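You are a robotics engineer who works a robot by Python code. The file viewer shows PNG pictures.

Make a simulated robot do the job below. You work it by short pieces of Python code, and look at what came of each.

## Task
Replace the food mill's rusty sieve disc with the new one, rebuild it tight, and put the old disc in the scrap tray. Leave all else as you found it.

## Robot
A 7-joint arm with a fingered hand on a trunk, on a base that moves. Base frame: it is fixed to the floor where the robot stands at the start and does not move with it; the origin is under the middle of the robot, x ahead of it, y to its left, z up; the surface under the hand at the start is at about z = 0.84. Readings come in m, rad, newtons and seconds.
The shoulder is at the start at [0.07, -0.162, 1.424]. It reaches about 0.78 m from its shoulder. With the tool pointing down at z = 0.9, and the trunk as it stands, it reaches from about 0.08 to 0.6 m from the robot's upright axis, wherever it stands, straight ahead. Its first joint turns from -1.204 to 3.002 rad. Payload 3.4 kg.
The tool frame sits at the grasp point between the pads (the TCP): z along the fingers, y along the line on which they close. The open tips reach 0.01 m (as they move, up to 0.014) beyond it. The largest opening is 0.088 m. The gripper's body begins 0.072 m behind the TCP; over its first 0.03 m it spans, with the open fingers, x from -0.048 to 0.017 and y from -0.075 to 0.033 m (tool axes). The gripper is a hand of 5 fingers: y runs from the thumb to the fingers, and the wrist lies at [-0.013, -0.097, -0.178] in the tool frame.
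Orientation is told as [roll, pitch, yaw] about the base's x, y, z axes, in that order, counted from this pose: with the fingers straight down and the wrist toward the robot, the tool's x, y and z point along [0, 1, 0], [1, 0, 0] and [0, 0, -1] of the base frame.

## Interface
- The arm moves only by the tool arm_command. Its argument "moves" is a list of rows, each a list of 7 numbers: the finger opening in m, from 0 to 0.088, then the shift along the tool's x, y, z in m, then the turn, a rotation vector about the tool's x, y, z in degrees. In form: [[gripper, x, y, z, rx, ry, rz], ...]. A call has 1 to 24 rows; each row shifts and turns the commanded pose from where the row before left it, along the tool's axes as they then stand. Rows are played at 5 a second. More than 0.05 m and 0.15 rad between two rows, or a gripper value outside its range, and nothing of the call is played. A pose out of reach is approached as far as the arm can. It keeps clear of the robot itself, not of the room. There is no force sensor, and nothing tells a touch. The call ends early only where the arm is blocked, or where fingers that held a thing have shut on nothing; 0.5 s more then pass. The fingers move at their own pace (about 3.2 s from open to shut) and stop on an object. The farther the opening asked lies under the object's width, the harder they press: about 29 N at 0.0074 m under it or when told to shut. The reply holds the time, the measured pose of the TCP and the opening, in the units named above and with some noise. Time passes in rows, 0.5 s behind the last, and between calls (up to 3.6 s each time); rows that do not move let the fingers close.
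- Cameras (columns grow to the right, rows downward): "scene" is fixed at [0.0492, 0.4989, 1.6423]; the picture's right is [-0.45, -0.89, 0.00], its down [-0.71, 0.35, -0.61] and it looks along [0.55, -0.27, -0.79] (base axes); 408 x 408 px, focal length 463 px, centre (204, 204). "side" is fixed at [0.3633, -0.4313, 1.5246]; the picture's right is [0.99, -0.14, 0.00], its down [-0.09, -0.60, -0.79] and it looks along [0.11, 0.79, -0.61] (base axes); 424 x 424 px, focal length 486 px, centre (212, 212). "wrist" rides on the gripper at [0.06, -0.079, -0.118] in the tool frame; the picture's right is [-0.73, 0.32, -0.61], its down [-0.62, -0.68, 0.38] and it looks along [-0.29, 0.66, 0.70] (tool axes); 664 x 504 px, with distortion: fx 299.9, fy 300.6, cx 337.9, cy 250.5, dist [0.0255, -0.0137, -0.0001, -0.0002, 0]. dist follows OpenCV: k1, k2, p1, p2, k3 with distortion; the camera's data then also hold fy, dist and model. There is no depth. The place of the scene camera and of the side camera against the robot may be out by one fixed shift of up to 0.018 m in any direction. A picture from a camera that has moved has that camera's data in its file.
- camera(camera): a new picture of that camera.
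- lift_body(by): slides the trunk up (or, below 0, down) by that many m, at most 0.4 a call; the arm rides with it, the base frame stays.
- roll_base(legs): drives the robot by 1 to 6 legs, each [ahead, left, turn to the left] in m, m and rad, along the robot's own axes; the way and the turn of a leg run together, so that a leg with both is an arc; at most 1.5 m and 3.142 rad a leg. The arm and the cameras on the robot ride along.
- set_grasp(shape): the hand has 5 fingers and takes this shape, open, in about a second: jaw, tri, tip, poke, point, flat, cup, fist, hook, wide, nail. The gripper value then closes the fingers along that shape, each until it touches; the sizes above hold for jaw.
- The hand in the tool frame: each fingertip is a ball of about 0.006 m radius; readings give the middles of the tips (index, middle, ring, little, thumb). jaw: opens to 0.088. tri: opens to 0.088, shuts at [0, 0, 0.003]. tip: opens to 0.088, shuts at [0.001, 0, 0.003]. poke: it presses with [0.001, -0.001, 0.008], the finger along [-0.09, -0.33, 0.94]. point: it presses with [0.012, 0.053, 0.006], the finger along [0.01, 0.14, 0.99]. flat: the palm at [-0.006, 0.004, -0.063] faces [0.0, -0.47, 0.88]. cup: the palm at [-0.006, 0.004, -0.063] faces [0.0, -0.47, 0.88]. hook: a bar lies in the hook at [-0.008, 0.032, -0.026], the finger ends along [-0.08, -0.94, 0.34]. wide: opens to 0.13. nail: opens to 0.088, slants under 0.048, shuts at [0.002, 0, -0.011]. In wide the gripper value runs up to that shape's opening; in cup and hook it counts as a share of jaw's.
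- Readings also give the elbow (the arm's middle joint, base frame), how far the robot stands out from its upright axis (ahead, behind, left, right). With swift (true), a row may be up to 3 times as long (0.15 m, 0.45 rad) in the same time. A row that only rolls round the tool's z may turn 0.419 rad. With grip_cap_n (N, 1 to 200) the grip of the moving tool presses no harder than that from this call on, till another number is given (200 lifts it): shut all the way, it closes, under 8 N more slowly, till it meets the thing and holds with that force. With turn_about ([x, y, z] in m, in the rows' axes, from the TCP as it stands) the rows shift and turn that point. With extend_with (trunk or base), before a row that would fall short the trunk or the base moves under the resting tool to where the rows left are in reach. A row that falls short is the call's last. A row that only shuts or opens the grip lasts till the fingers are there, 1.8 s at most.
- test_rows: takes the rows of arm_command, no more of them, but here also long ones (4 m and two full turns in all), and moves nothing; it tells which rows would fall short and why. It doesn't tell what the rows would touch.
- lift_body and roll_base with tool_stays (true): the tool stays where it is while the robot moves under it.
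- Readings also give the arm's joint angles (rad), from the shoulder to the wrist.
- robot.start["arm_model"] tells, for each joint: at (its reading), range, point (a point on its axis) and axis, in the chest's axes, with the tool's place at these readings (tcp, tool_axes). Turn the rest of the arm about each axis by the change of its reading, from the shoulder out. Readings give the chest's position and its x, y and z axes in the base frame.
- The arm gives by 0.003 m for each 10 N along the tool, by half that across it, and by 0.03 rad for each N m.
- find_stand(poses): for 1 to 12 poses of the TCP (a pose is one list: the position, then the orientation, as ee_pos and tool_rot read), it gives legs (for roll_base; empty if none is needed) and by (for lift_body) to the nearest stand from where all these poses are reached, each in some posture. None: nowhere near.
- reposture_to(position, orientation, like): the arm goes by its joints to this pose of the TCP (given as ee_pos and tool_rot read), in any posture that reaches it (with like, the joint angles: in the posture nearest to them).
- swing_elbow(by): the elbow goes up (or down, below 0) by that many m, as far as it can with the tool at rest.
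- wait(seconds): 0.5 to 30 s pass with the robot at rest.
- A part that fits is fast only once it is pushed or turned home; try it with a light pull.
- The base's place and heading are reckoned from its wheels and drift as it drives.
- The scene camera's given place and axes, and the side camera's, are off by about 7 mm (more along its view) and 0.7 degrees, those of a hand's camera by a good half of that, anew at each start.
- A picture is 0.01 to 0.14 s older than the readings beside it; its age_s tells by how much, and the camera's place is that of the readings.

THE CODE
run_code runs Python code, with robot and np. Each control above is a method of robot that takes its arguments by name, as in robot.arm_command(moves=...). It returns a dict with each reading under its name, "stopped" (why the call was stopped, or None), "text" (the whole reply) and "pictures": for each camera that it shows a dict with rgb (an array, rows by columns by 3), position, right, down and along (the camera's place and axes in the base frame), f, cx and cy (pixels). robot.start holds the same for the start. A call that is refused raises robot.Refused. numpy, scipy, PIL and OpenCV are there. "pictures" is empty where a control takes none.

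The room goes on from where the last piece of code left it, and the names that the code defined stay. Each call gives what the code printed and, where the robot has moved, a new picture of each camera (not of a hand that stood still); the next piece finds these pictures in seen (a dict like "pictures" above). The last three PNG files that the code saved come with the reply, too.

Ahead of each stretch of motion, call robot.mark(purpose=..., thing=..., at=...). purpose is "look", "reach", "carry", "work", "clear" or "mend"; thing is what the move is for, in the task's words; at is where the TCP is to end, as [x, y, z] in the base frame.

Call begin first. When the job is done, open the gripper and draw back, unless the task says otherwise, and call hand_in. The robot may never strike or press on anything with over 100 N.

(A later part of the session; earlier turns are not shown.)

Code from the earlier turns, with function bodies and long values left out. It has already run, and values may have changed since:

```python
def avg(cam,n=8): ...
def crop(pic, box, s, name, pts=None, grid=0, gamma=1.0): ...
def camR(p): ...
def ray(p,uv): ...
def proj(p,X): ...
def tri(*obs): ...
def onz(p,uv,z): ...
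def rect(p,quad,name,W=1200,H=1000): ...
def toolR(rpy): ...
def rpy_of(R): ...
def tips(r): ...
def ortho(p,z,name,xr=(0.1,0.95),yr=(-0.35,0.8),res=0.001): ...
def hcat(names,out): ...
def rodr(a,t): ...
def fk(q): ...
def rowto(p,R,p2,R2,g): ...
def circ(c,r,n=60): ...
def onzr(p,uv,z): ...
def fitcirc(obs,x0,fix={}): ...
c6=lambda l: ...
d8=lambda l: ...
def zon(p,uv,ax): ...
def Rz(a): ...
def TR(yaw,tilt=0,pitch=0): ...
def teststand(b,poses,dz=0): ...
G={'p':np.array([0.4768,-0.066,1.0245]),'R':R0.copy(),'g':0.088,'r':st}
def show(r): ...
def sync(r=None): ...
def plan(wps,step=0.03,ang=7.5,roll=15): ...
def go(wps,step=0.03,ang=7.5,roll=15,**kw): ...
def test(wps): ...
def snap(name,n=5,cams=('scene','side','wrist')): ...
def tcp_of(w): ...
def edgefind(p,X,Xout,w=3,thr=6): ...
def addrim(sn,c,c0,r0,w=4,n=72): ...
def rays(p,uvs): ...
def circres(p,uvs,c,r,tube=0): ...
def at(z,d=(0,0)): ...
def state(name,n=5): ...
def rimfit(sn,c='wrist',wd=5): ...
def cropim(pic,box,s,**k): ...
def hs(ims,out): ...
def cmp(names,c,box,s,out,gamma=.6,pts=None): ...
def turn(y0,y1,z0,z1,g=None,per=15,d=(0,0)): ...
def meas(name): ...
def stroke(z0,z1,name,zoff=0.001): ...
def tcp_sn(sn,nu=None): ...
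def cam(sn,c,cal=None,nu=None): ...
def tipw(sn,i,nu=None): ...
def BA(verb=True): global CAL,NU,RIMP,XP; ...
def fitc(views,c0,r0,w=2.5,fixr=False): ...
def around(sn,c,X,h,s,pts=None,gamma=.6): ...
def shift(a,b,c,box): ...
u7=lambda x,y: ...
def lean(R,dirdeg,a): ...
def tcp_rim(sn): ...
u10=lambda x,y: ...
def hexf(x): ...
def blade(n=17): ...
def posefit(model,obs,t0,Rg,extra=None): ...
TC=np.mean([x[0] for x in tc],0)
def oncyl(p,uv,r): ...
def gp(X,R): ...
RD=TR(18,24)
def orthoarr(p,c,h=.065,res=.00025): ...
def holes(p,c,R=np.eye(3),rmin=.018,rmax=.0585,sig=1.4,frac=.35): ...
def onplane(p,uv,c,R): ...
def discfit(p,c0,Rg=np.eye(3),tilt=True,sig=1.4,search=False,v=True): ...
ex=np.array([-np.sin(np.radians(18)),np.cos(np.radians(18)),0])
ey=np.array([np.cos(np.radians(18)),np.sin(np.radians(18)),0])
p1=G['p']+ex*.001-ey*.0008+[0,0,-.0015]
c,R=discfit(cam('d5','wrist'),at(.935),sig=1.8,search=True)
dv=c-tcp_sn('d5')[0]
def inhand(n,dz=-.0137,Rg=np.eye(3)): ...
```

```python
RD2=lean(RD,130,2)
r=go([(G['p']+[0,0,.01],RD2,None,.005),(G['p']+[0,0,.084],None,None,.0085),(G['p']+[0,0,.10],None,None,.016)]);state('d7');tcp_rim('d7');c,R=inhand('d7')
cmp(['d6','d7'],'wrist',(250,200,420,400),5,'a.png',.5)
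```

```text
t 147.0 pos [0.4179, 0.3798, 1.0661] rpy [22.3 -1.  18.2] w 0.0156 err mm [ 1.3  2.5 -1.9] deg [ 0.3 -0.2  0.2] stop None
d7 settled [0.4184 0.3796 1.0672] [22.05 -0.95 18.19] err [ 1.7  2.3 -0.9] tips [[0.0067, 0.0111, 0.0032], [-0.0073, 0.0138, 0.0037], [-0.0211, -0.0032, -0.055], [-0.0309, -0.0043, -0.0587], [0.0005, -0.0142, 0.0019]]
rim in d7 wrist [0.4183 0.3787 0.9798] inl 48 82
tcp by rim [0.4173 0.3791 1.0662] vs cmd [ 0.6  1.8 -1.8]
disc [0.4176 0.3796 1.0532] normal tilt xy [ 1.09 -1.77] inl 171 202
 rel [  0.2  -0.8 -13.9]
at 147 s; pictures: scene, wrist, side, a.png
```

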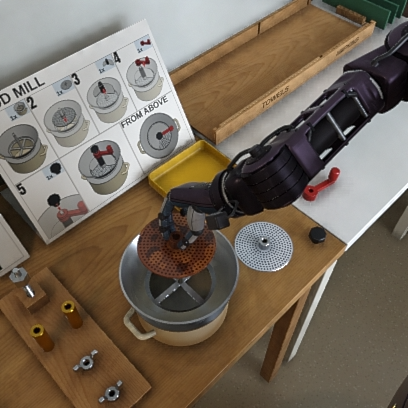

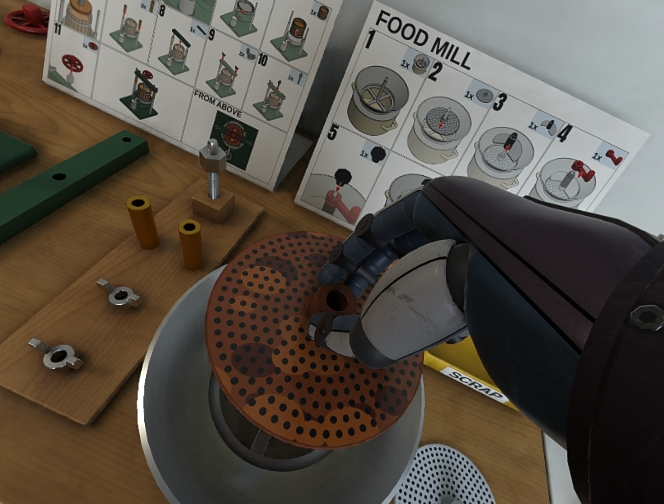

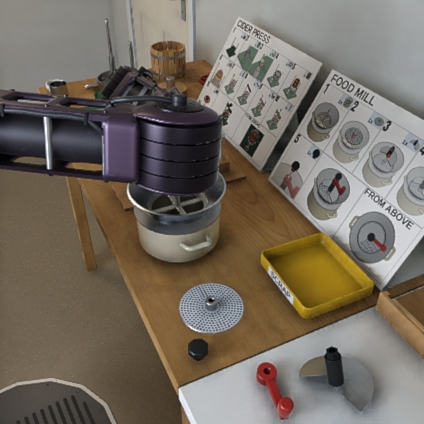

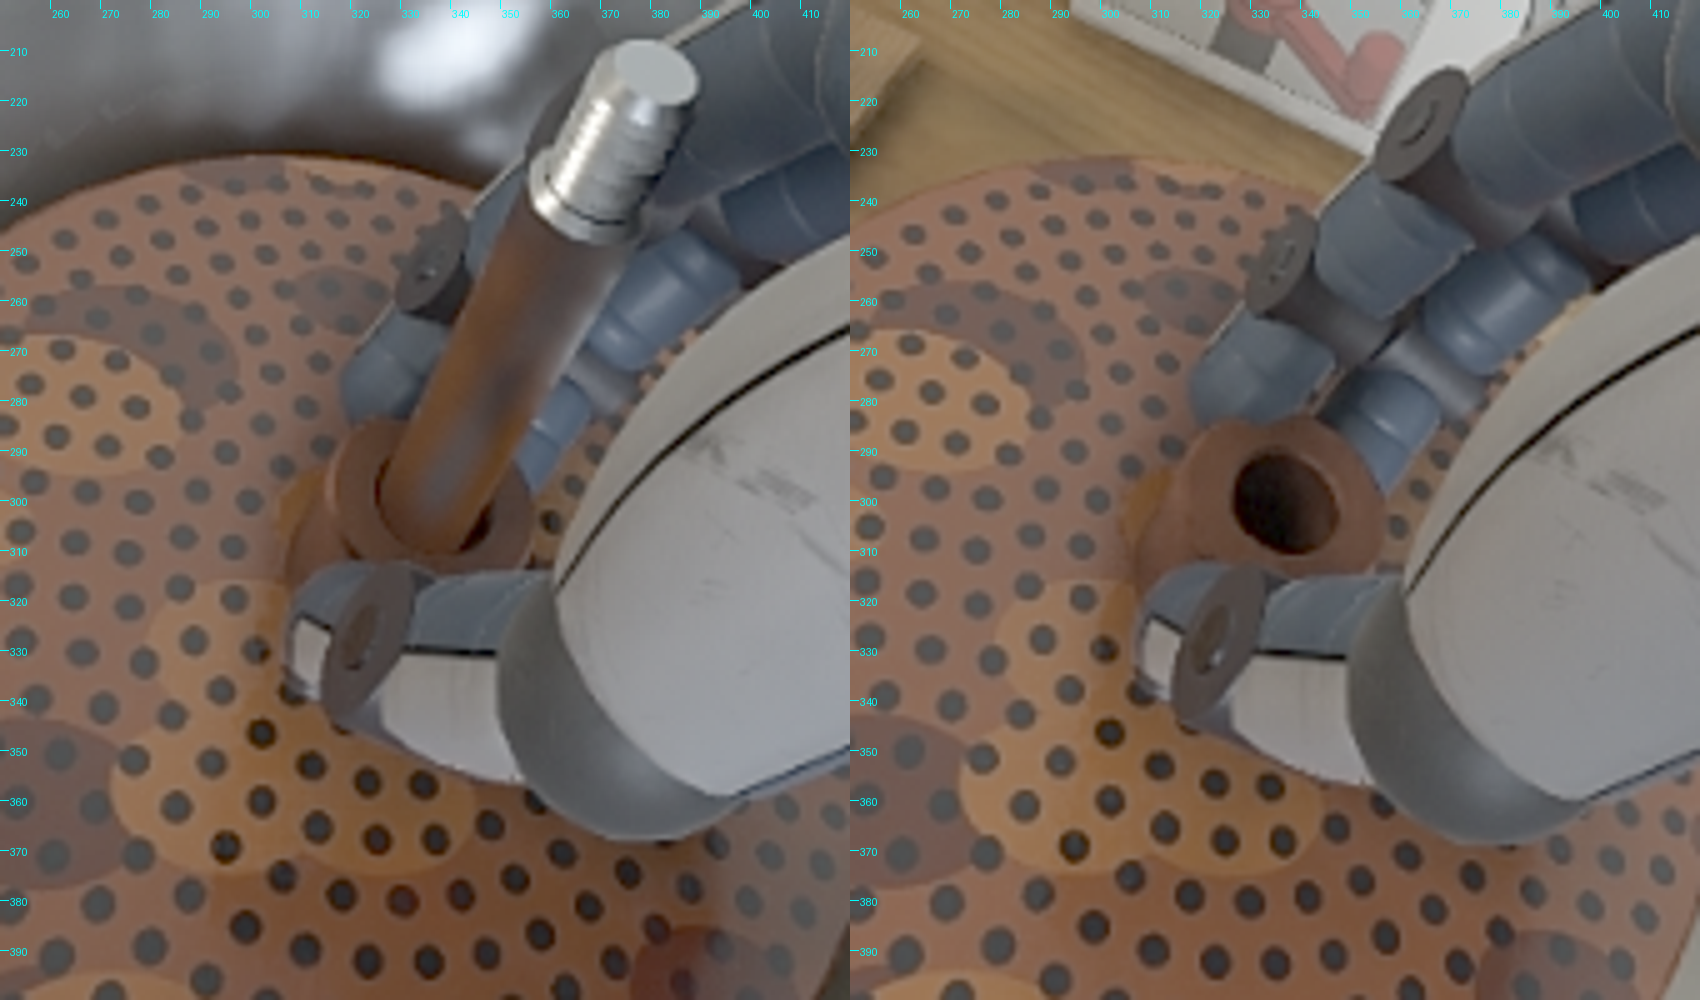

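```python
G['p']=G['p']+[.001,.001,-.001]
RD3=lean(RD2,122,2.3)
robot.mark(purpose='carry',thing="rusty sieve disc (to the scrap tray)",at=[*TC[:2],.86])
wp=[((.55,.29,1.055),RD3),((.64,.235,.97),None),((*TC[:2],.925),None),((*TC[:2],.895),None,None,.016)]
test(wp+[((*TC[:2],.855),None)])
r=go(wp);state('d8');c,R=inhand('d8')
hs([around('d8',k,[*TC[:2],.87],75,6) for k in ('side','scene')],'b.png')
```

```text
every row is in reach
t 151.2 pos [0.6667, 0.2215, 0.8952] rpy [19.9 -1.5 18. ] w 0.0162 err mm [ 1.3 -1.7  0.2] deg [ 0.  -0.2 -0.1] stop None
d8 settled [0.6658 0.2244 0.8964] [19.82 -1.48 18.05] err [0.4 1.2 1.4] tips [[0.0067, 0.0111, 0.0032], [-0.0073, 0.0138, 0.0037], [-0.0211, -0.0032, -0.055], [-0.0309, -0.0043, -0.0587], [0.0005, -0.0142, 0.0019]]
disc [0.6655 0.2238 0.8825] normal tilt xy [-1.33  0.65] inl 175 208
 rel [ -0.5  -0.5 -13.9]
at 151 s; pictures: scene, wrist, side, b.png
```

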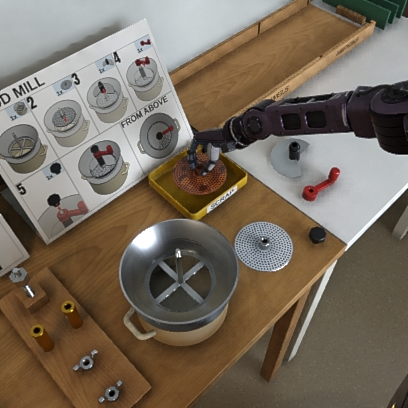

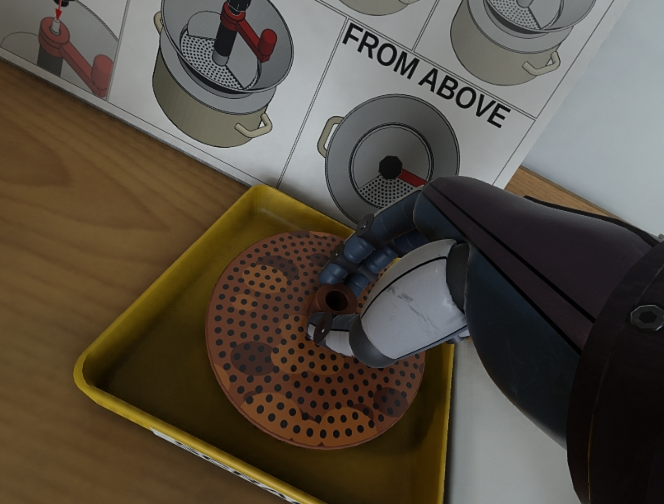

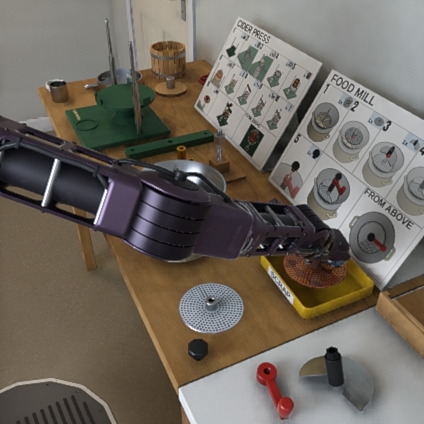

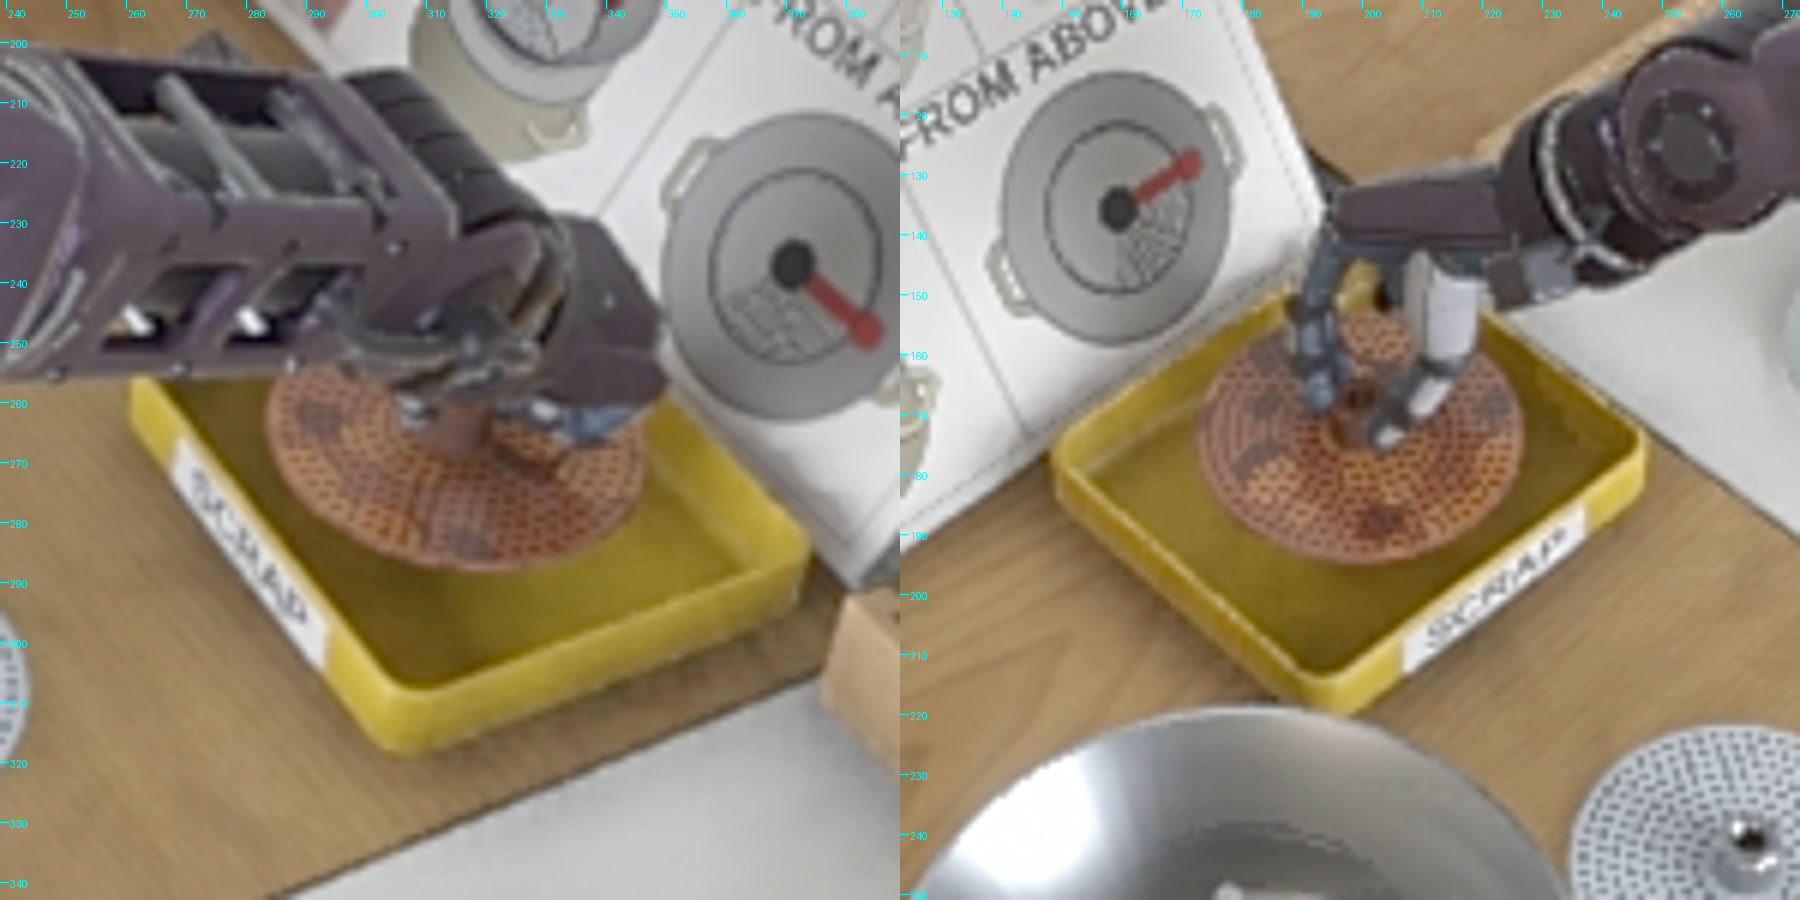

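```python
r=go([(G['p']+[0,0,-.03],lean(RD3,-40,1),None,.011),(G['p']+[0,0,-.0365],None,None,.0025)]);state('d9');c,R=inhand('d9')
hs([around('d9',k,[*TC[:2],.87],75,6) for k in ('side','scene')],'b.png')
```

```text
t 152.6 pos [0.6648, 0.2242, 0.861] rpy [20.7 -0.7 18. ] w 0.016 err mm [-0.6  1.   2.5] deg [-0.1  0.   0. ] stop None
d9 settled [0.6669 0.2246 0.8612] [20.7  -0.57 18.08] err [1.5 1.4 2.7] tips [[0.0067, 0.0111, 0.0032], [-0.0073, 0.0138, 0.0037], [-0.0211, -0.0032, -0.055], [-0.0309, -0.0043, -0.0587], [-0.0005, -0.0143, 0.0015]]
disc [0.6664 0.2238 0.8478] normal tilt xy [-0.38 -0.06] inl 170 206
 rel [ -0.6  -0.7 -13.4]
at 153 s; pictures: scene, wrist, side, b.png
```

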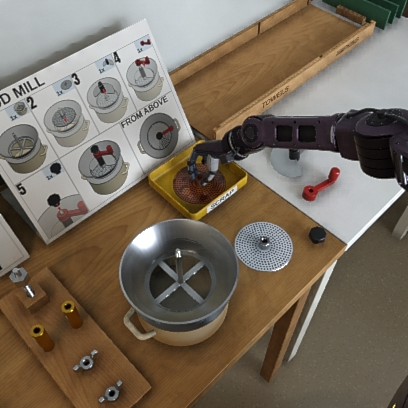

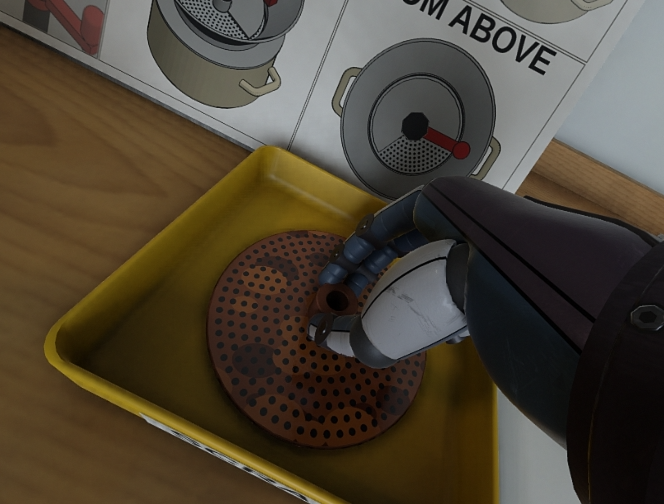

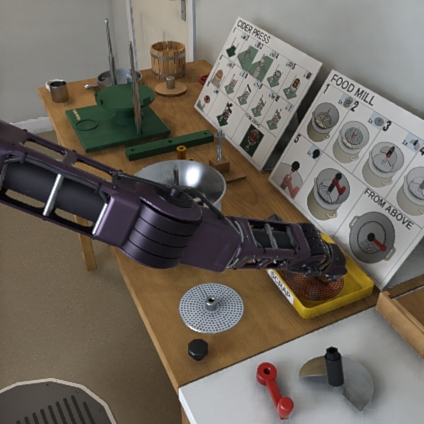

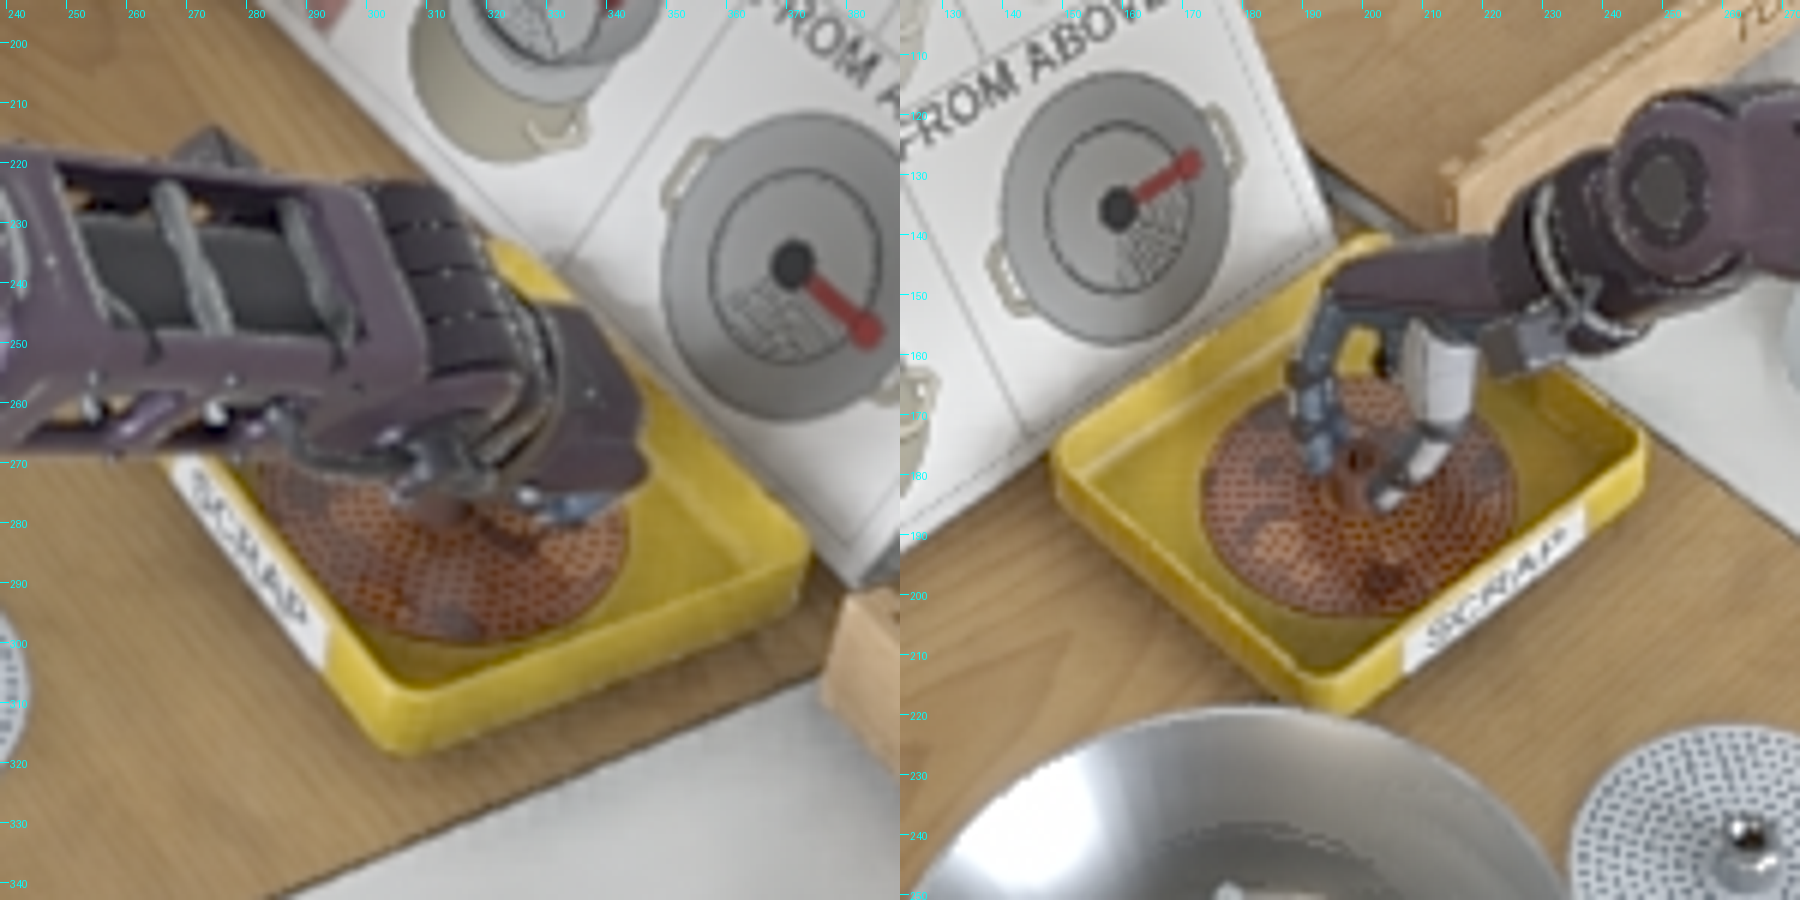

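```python
robot.mark(purpose='clear',thing="rusty sieve disc",at=[*TC[:2],.91])
r=go([(G['p']+[0,0,.002],None,.02),(None,None,.038),(G['p']+[0,0,.05],None,None,.024)])
NDC=np.array([.4605,.1765,.8445]);RD=TR(18,24)
tg=NDC+[0,0,.0137]-ex*.0003+ey*.0008
robot.mark(purpose='reach',thing="new sieve disc",at=tg.tolist())
r=go([((.56,.2,.915),RD),(tg+[.01,.002,.045],RD),(tg+[0,0,.022],RD,None,.013)]);state('n0')
c,R=discfit(cam('n0','wrist'),NDC,sig=1.6,search=True);dv=c-tcp_sn('n0')[0];print(dv@ex,dv@ey,dv[2])
hs([around('n0',k,[*TC[:2],.87],65,6) for k in ('side','scene')],'b.png')
```

```text
t 154.6 pos [0.6661, 0.2239, 0.9095] rpy [20.7 -0.6 18. ] w 0.0386 err mm [0.7 0.7 1. ] deg [-0.1  0.1  0. ] stop None
t 157.6 pos [0.4624, 0.1751, 0.8792] rpy [24.  -0.1 18. ] w 0.0386 err mm [ 1.  -1.4 -1. ] deg [ 0.  -0.1  0. ] stop None
n0 settled [0.4614 0.1758 0.8784] [23.86  0.05 17.99] err [ 0.  -0.6 -1.8] tips [[0.0068, 0.0254, 0.0028], [-0.0071, 0.025, 0.0033], [-0.0216, -0.0062, -0.0477], [-0.0311, -0.0069, -0.0517], [-0.0002, -0.0266, 0.0022]]
disc [0.46   0.1764 0.842 ] normal tilt xy [-0.45  0.43] inl 193 233
0.000988570683226894 -0.0010915304748680325 -0.03641325324603939
at 158 s; pictures: scene, wrist, side, b.png
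```

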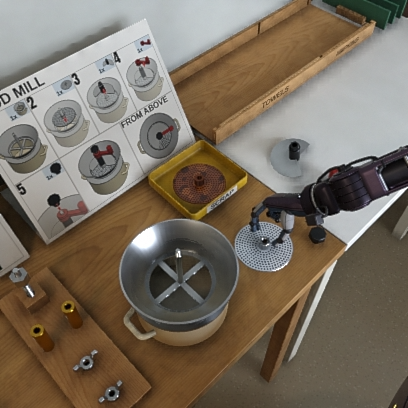

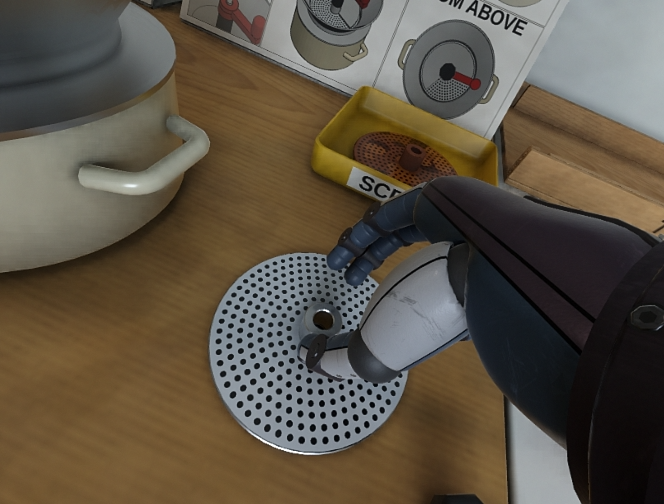

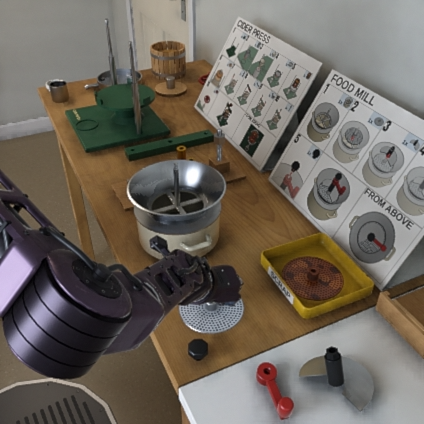

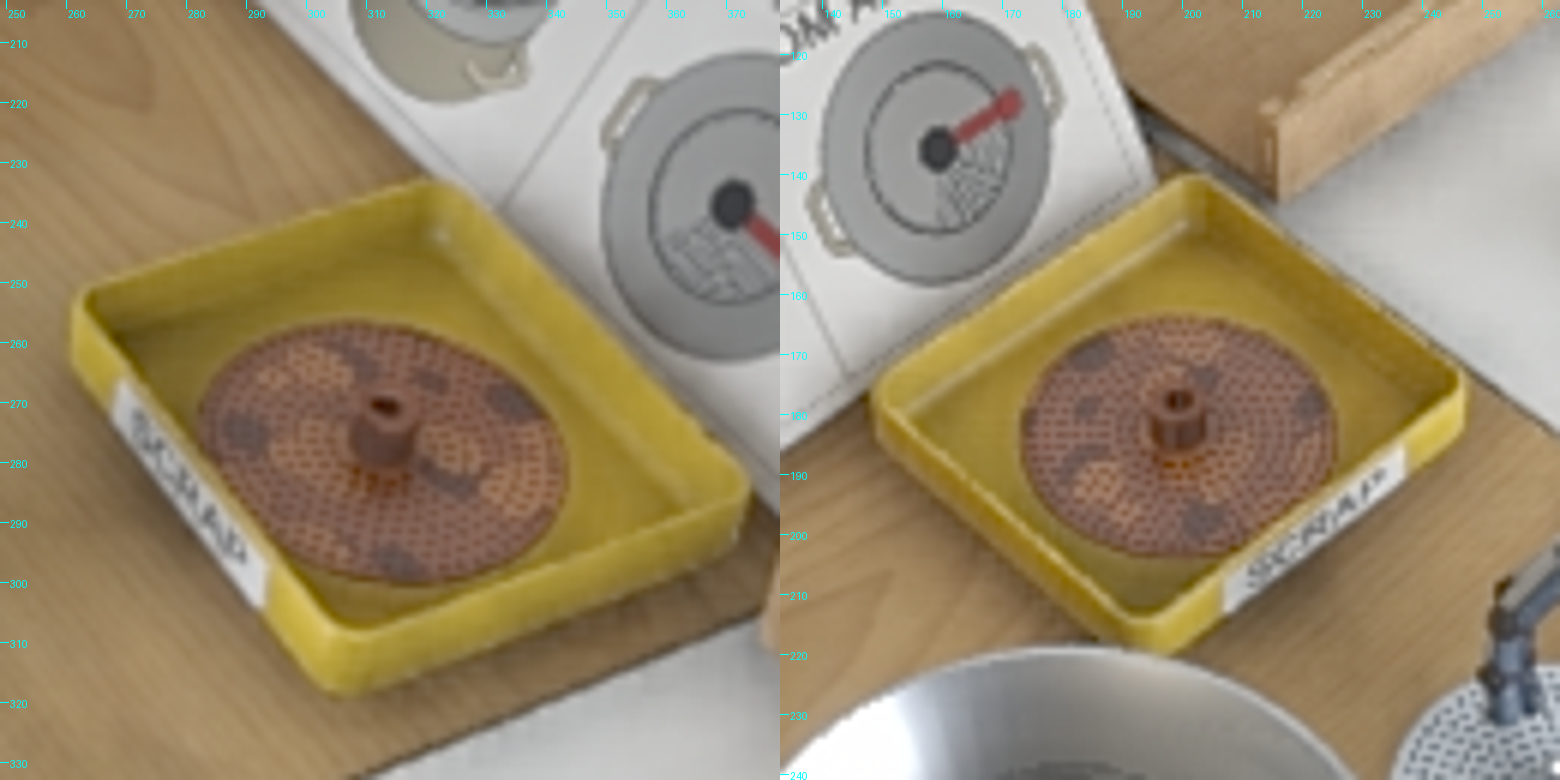

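```python
print(r['elbow'],r['joint angles'])
r=go([(G['p']+ex*.0007-ey*.0003+[0,0,-.0225],None,.034,.008)]);state('n1');c,R=inhand('n1')
dv=c-tcp_sn('n1')[0]; corr=ex*(dv@ex-.0003)+ey*(dv@ey+.0008)+np.array([0,0,dv[2]+.0137]);print(corr)
r=go([(G['p']+corr*.8,None,.030),(None,None,.0),(None,None,.0)],grip_cap_n=7);state('n2');inhand('n2')
cmp(['d5','n2'],'wrist',(250,200,420,400),5,'a.png',.5)
```

```text
[0.2929, -0.1184, 1.1926] [0.696, 1.255, -1.459, 1.888, 0.248, -0.382, 1.672]
t 158.7 pos [0.4612, 0.1773, 0.8591] rpy [24.  -0.1 18. ] w 0.0338 err mm [0.3 0.3 1.4] deg [ 0.  -0.1  0. ] stop None
n1 settled [0.4606 0.1772 0.8594] [24.   -0.03 17.99] err [-0.3  0.2  1.7] tips [[0.0073, 0.0229, 0.0031], [-0.0073, 0.0223, 0.0036], [-0.0208, -0.0057, -0.0468], [-0.0311, -0.0069, -0.0517], [0.0001, -0.023, 0.0017]]
disc [0.4598 0.1765 0.8449] normal tilt xy [-0.43  0.28] inl 161 201
 rel [ -0.4  -1.  -14.5]
[ 8.16165876e-05 -7.50336303e-04 -7.85572237e-04]
t 160.9 pos [0.4616, 0.1769, 0.858] rpy [24.  -0.1 18. ] w 0.0146 err mm [0.7 0.5 0.9] deg [ 0.  -0.1  0. ] stop None
n2 settled [0.4614 0.176  0.8577] [23.9  -0.03 17.95] err [ 0.5 -0.4  0.6] tips [[0.0075, 0.0119, 0.0022], [-0.0077, 0.0139, 0.0028], [-0.0213, -0.0062, -0.0517], [-0.0298, -0.008, -0.0556], [-0.0001, -0.0148, 0.0033]]
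disc [0.4613 0.1749 0.8438] normal tilt xy [-0.59  0.18] inl 162 207
 rel [ -1.   -0.5 -13.9]
at 161 s; pictures: scene, wrist, side, a.png
```

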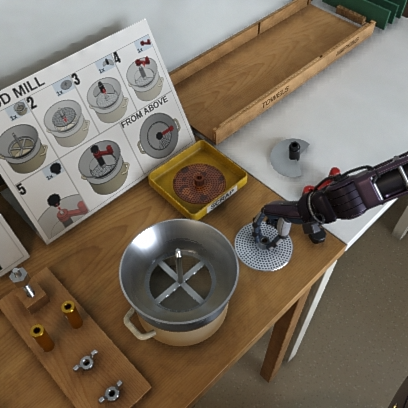

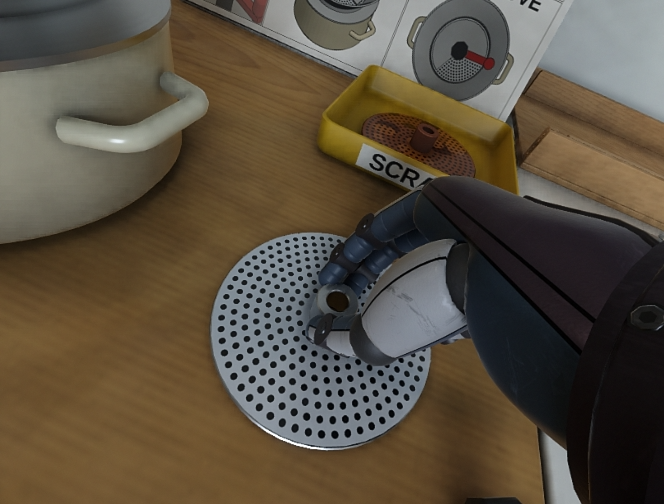

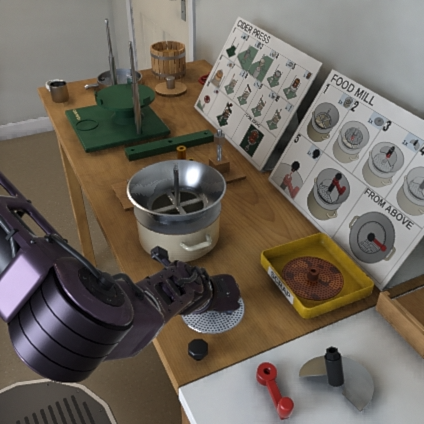

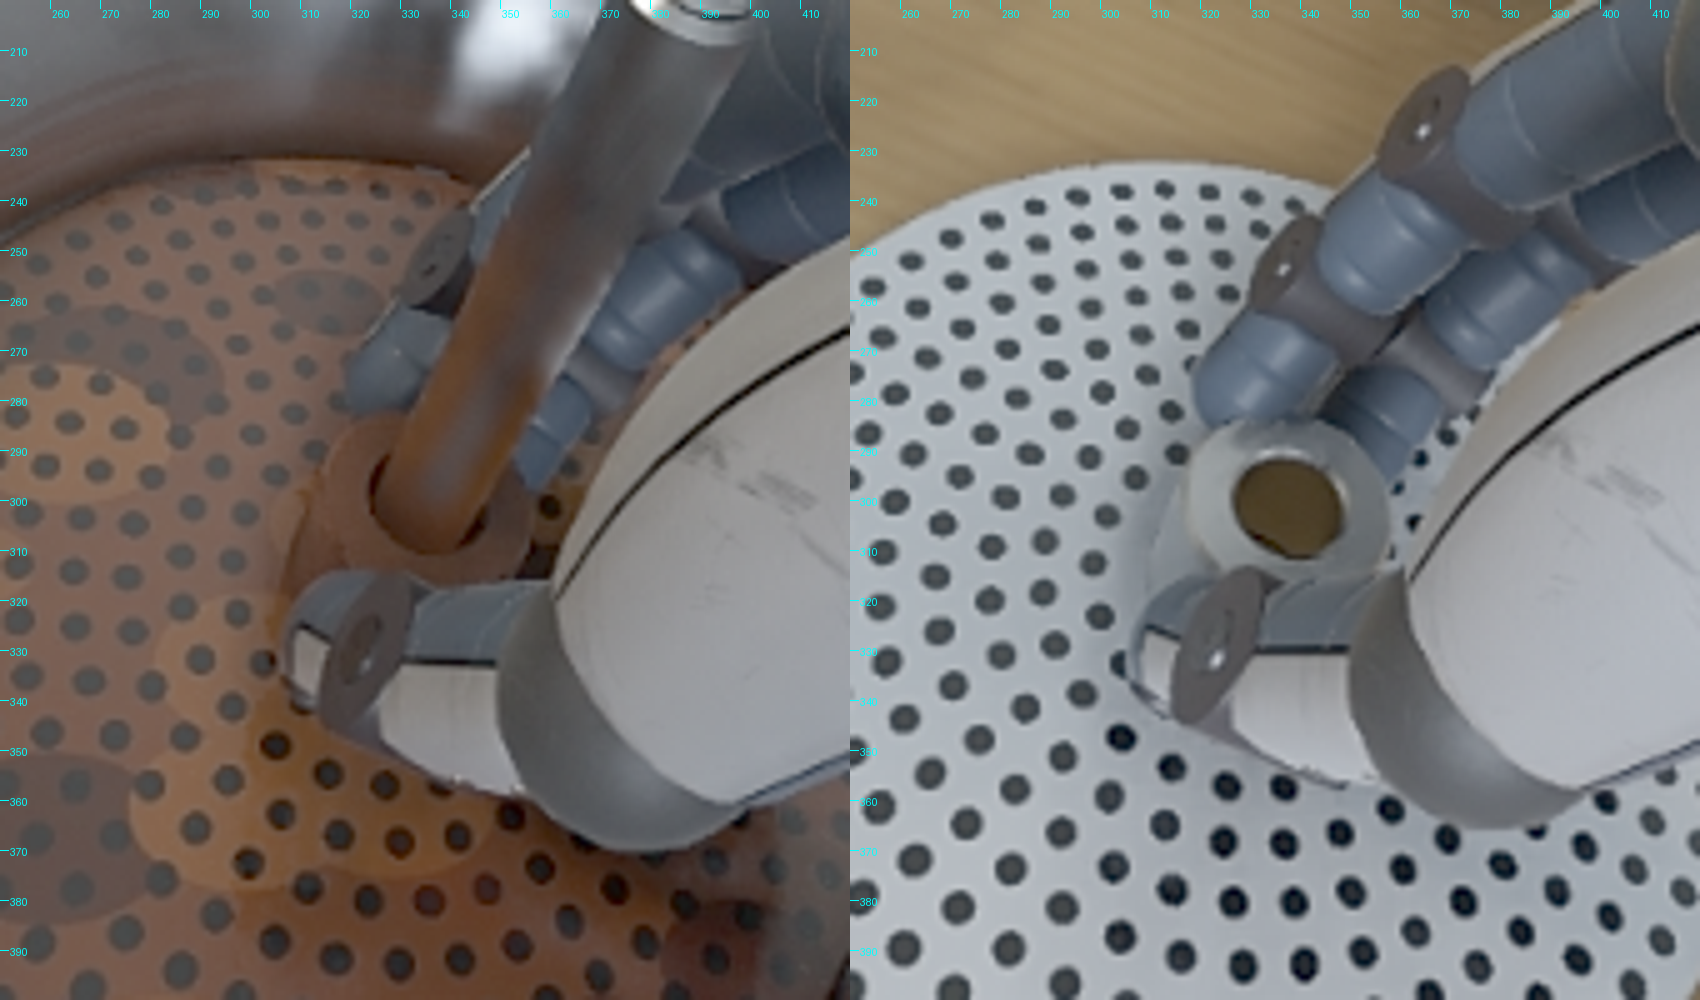

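```python
robot.mark(purpose='carry',thing="new sieve disc",at=at(.9485).tolist())
p=G['p'].copy();RD4=lean(RD,125,3)
r=go([(p+[0,0,.015],None,None,.008),(p+[0,.005,.15],None),((.445,.24,1.058),RD4),(at(1.064,(0,-.02)),None),(at(1.06,(.0005,0)),None)],grip_cap_n=10);state('n3');x=rimfit('n3');c,R=inhand('n3')
print('disc - rim axis',((c-x)*1000).round(1),r['elbow'],r['joint angles'])
hs([around('n3',k,at(1.03),60,7) for k in ('side','scene')],'b.png')
```

```text
t 164.8 pos [0.418, 0.3776, 1.0614] rpy [21.5 -1.1 18.4] w 0.0149 err mm [ 0.3 -0.6  1.4] deg [ 0.4 -0.1  0.4] stop None
n3 settled [0.4175 0.3789 1.0624] [21.55 -0.96 18.38] err [-0.2  0.7  2.4] tips [[0.0074, 0.0104, 0.0029], [-0.0077, 0.0139, 0.0028], [-0.022, -0.0042, -0.0549], [-0.0311, -0.0035, -0.0585], [-0.0012, -0.0141, 0.0014]]
rim in n3 wrist [0.4171 0.3792 0.9791] inl 54 81
disc [0.4179 0.3774 1.0485] normal tilt xy [ 0.44 -2.4 ] inl 166 207
 rel [ -1.5  -0.  -13.9]
disc - rim axis [ 0.8 -1.8 69.4] [0.3913, 0.0174, 1.2204] [1.292, 0.794, -1.496, 2.25, 0.653, -1.278, 1.763]
at 165 s; pictures: scene, wrist, side, b.png
```

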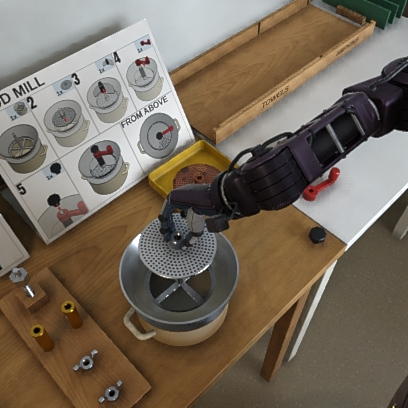

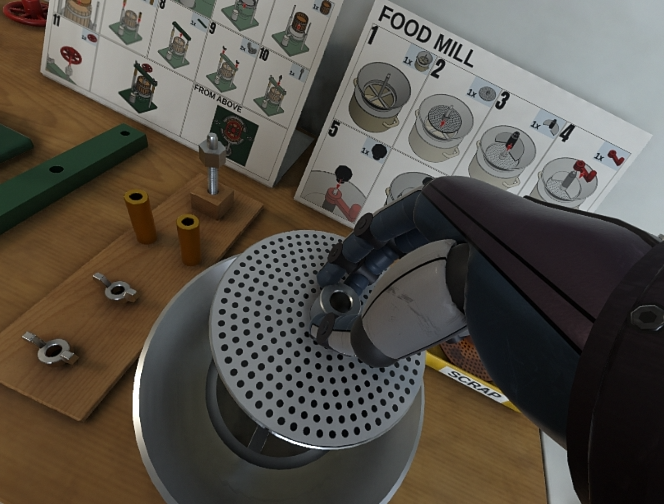

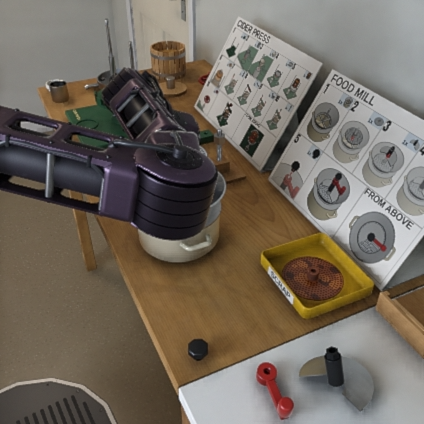

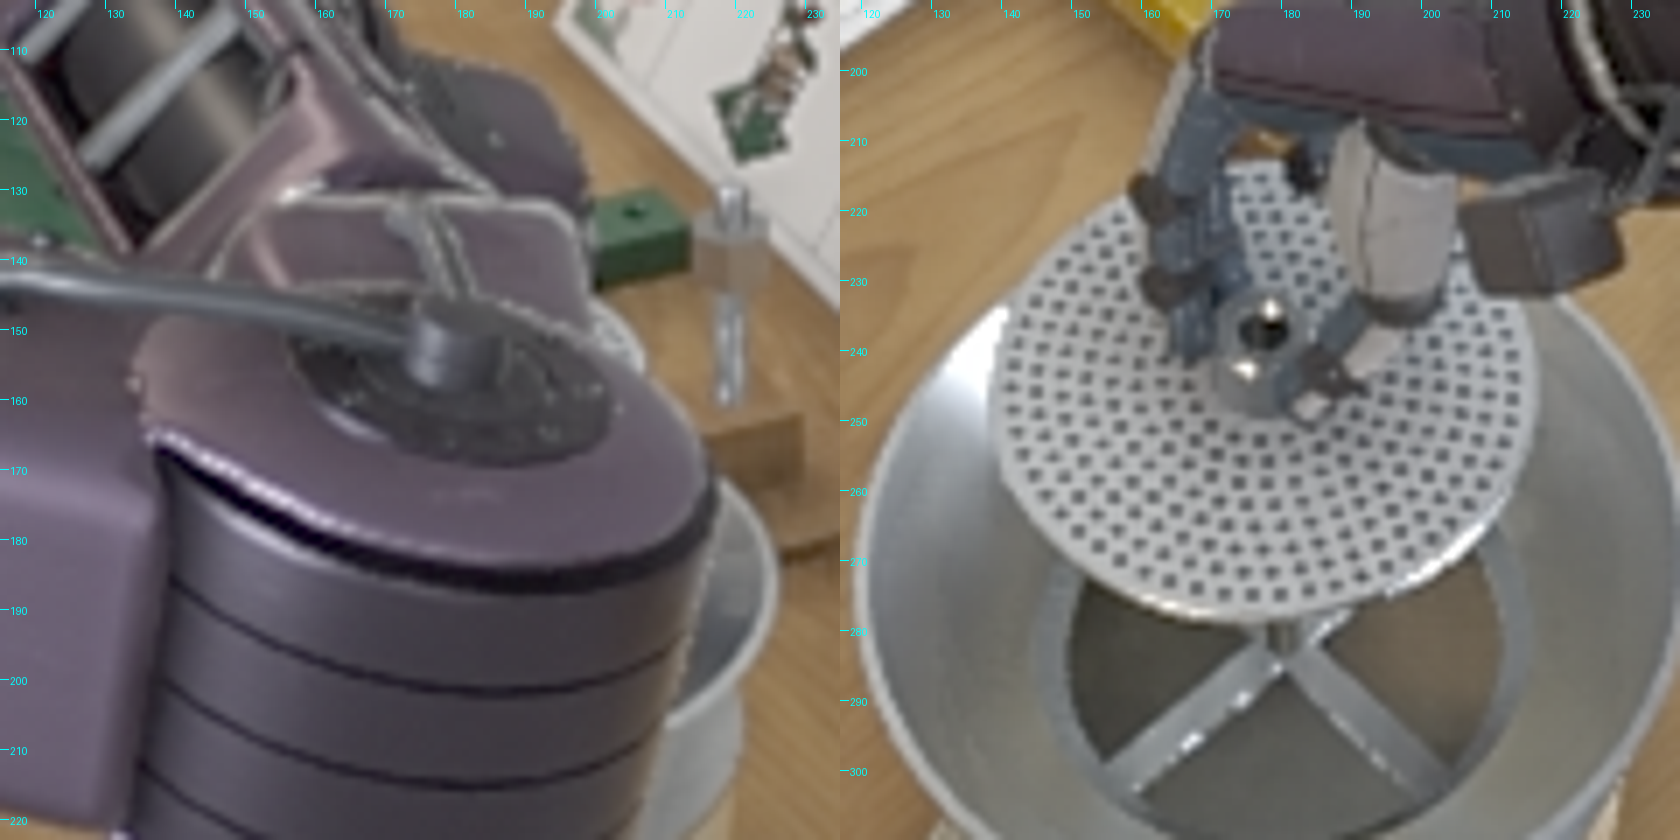

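```python
RD5=lean(RD4,109,2)
r=go([(G['p']+[-.0014,.0025,-.0105],RD5,None,.004)]);state('n4');x=rimfit('n4');c,R=inhand('n4')
print('disc - rim axis',((c-x)*1000).round(1))
for n in('d7','n3','n4'):
    p=cam(n,'scene'); c0={'d7':[.4176,.3796,1.0532],'n3':[.4179,.3774,1.0485],'n4':c}[n]; discfit(p,c0,sig=.8,search=True)
cmp(['n3','n4'],'wrist',(290,250,390,350),7,'a.png',.5)
```

```text
t 166.3 pos [0.4156, 0.3811, 1.0505] rpy [19.3 -0.9 18.2] w 0.015 err mm [-0.7  0.4  1. ] deg [0.1 0.  0.2] stop None
n4 settled [0.4163 0.3813 1.0504] [19.16 -0.81 18.09] err [-0.   0.6  0.9] tips [[0.0074, 0.0104, 0.0029], [-0.0077, 0.0139, 0.0028], [-0.022, -0.0042, -0.0549], [-0.0311, -0.0035, -0.0585], [-0.0005, -0.0136, 0.0015]]
rim in n4 wrist [0.417  0.3792 0.978 ] inl 57 87
disc [0.4166 0.3795 1.0366] normal tilt xy [-0.24 -0.18] inl 170 205
 rel [ -1.8  -0.2 -13.8]
disc - rim axis [-0.3  0.3 58.6]
disc [0.4149 0.3802 1.0552] normal tilt xy [ 1.73 -2.13] inl 139 188
disc [0.4163 0.3781 1.051 ] normal tilt xy [ 0.7  -2.39] inl 176 203
disc [0.415  0.3798 1.0405] normal tilt xy [ 0.15 -0.37] inl 166 197
at 166 s; pictures: scene, wrist, side, a.png
```

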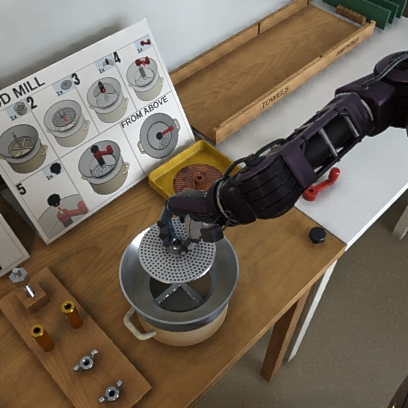

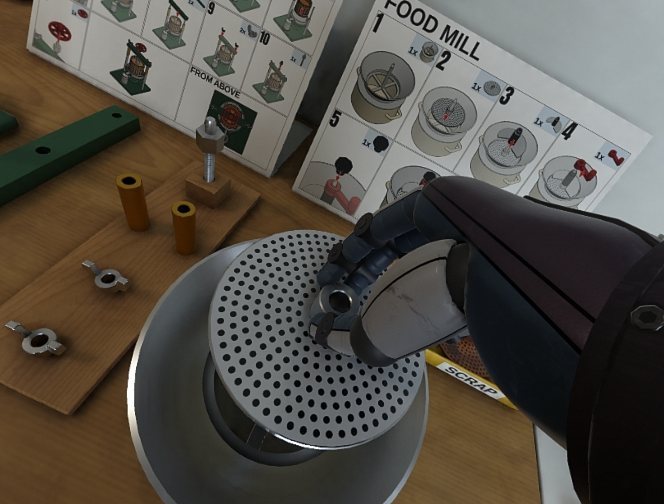

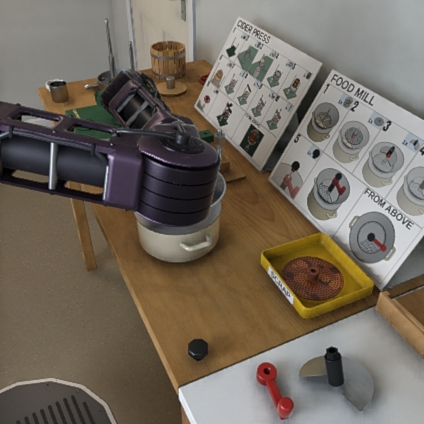

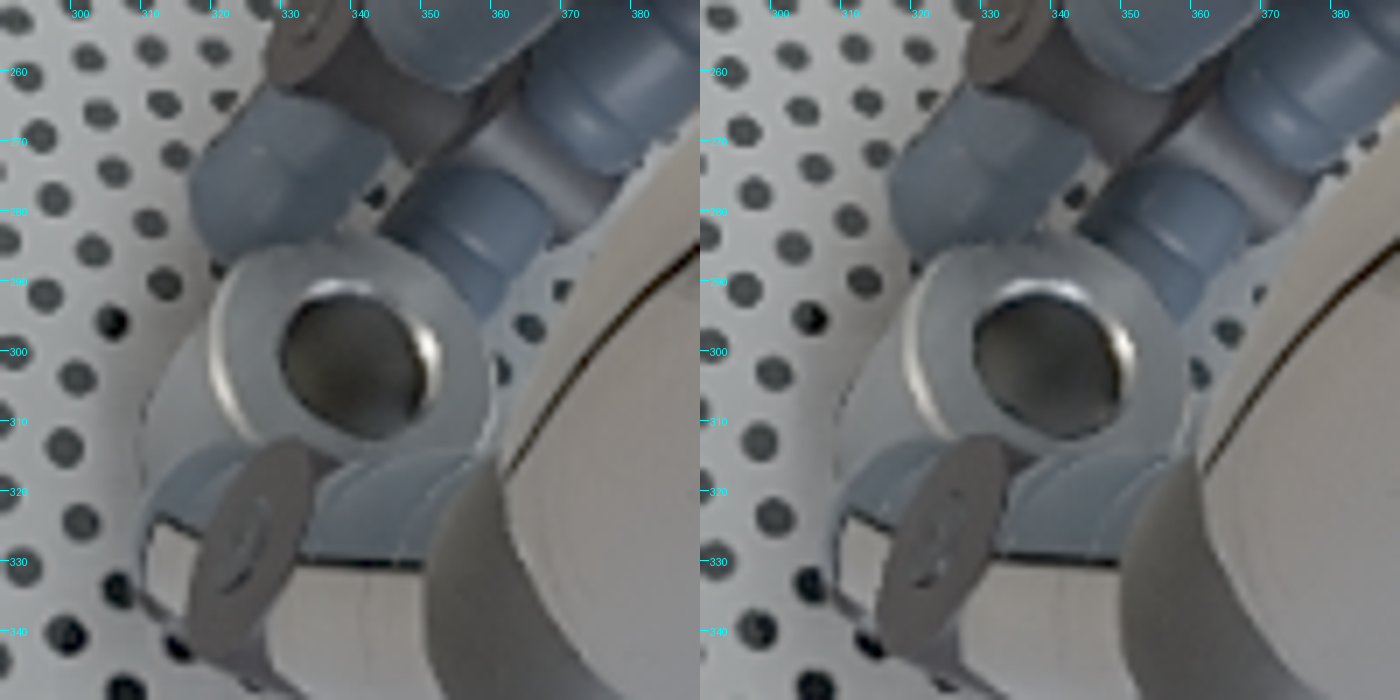

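```python
r=go([(G['p']+[0,0,-.009],None,None,.003)]);state('n5');x=rimfit('n5');c,R=inhand('n5');print('disc - rim axis',((c-x)*1000).round(1))
if c[2]-x[2]<.0515:
    r=go([(G['p']+[0,0,-.015],None,None,.003)]);state('n6');x=rimfit('n6');c,R=inhand('n6');print('disc - rim axis',((c-x)*1000).round(1))
    cmp(['n5','n6'],'wrist',(290,250,390,350),7,'a.png',.5)
```

```text
t 167.2 pos [0.415, 0.3811, 1.0413] rpy [19.3 -0.9 18.2] w 0.015 err mm [-1.3  0.4  0.8] deg [0.1 0.  0.2] stop None
n5 settled [0.4159 0.382  1.0411] [19.08 -0.75 18.16] err [-0.4  1.3  0.6] tips [[0.0074, 0.0104, 0.0029], [-0.0077, 0.0139, 0.0028], [-0.022, -0.0042, -0.0549], [-0.0311, -0.0035, -0.0585], [-0.0005, -0.0136, 0.0015]]
rim in n5 wrist [0.4172 0.3792 0.9777] inl 64 83
disc [0.4162 0.3802 1.0273] normal tilt xy [-0.19 -0.08] inl 167 205
 rel [ -1.8  -0.3 -13.8]
disc - rim axis [-1.   1.  49.7]
t 168.6 pos [0.4174, 0.3812, 1.0267] rpy [19.3 -0.9 18.1] w 0.0153 err mm [1.1 0.5 1.2] deg [0.1 0.  0.1] stop None
n6 settled [0.4158 0.3816 1.0271] [19.18 -0.81 18.22] err [-0.5  0.9  1.6] tips [[0.0074, 0.0104, 0.0029], [-0.0071, 0.0122, 0.0026], [-0.022, -0.0042, -0.0549], [-0.0311, -0.0035, -0.0585], [0.0011, -0.0135, 0.002]]
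rim in n6 wrist [0.417  0.3792 0.9784] inl 70 83
disc [0.4158 0.3796 1.0137] normal tilt xy [-1.07  1.67] inl 169 207
 rel [ -1.9  -0.7 -13.4]
disc - rim axis [-1.2  0.4 35.2]
at 169 s; pictures: scene, wrist, side, a.png
```

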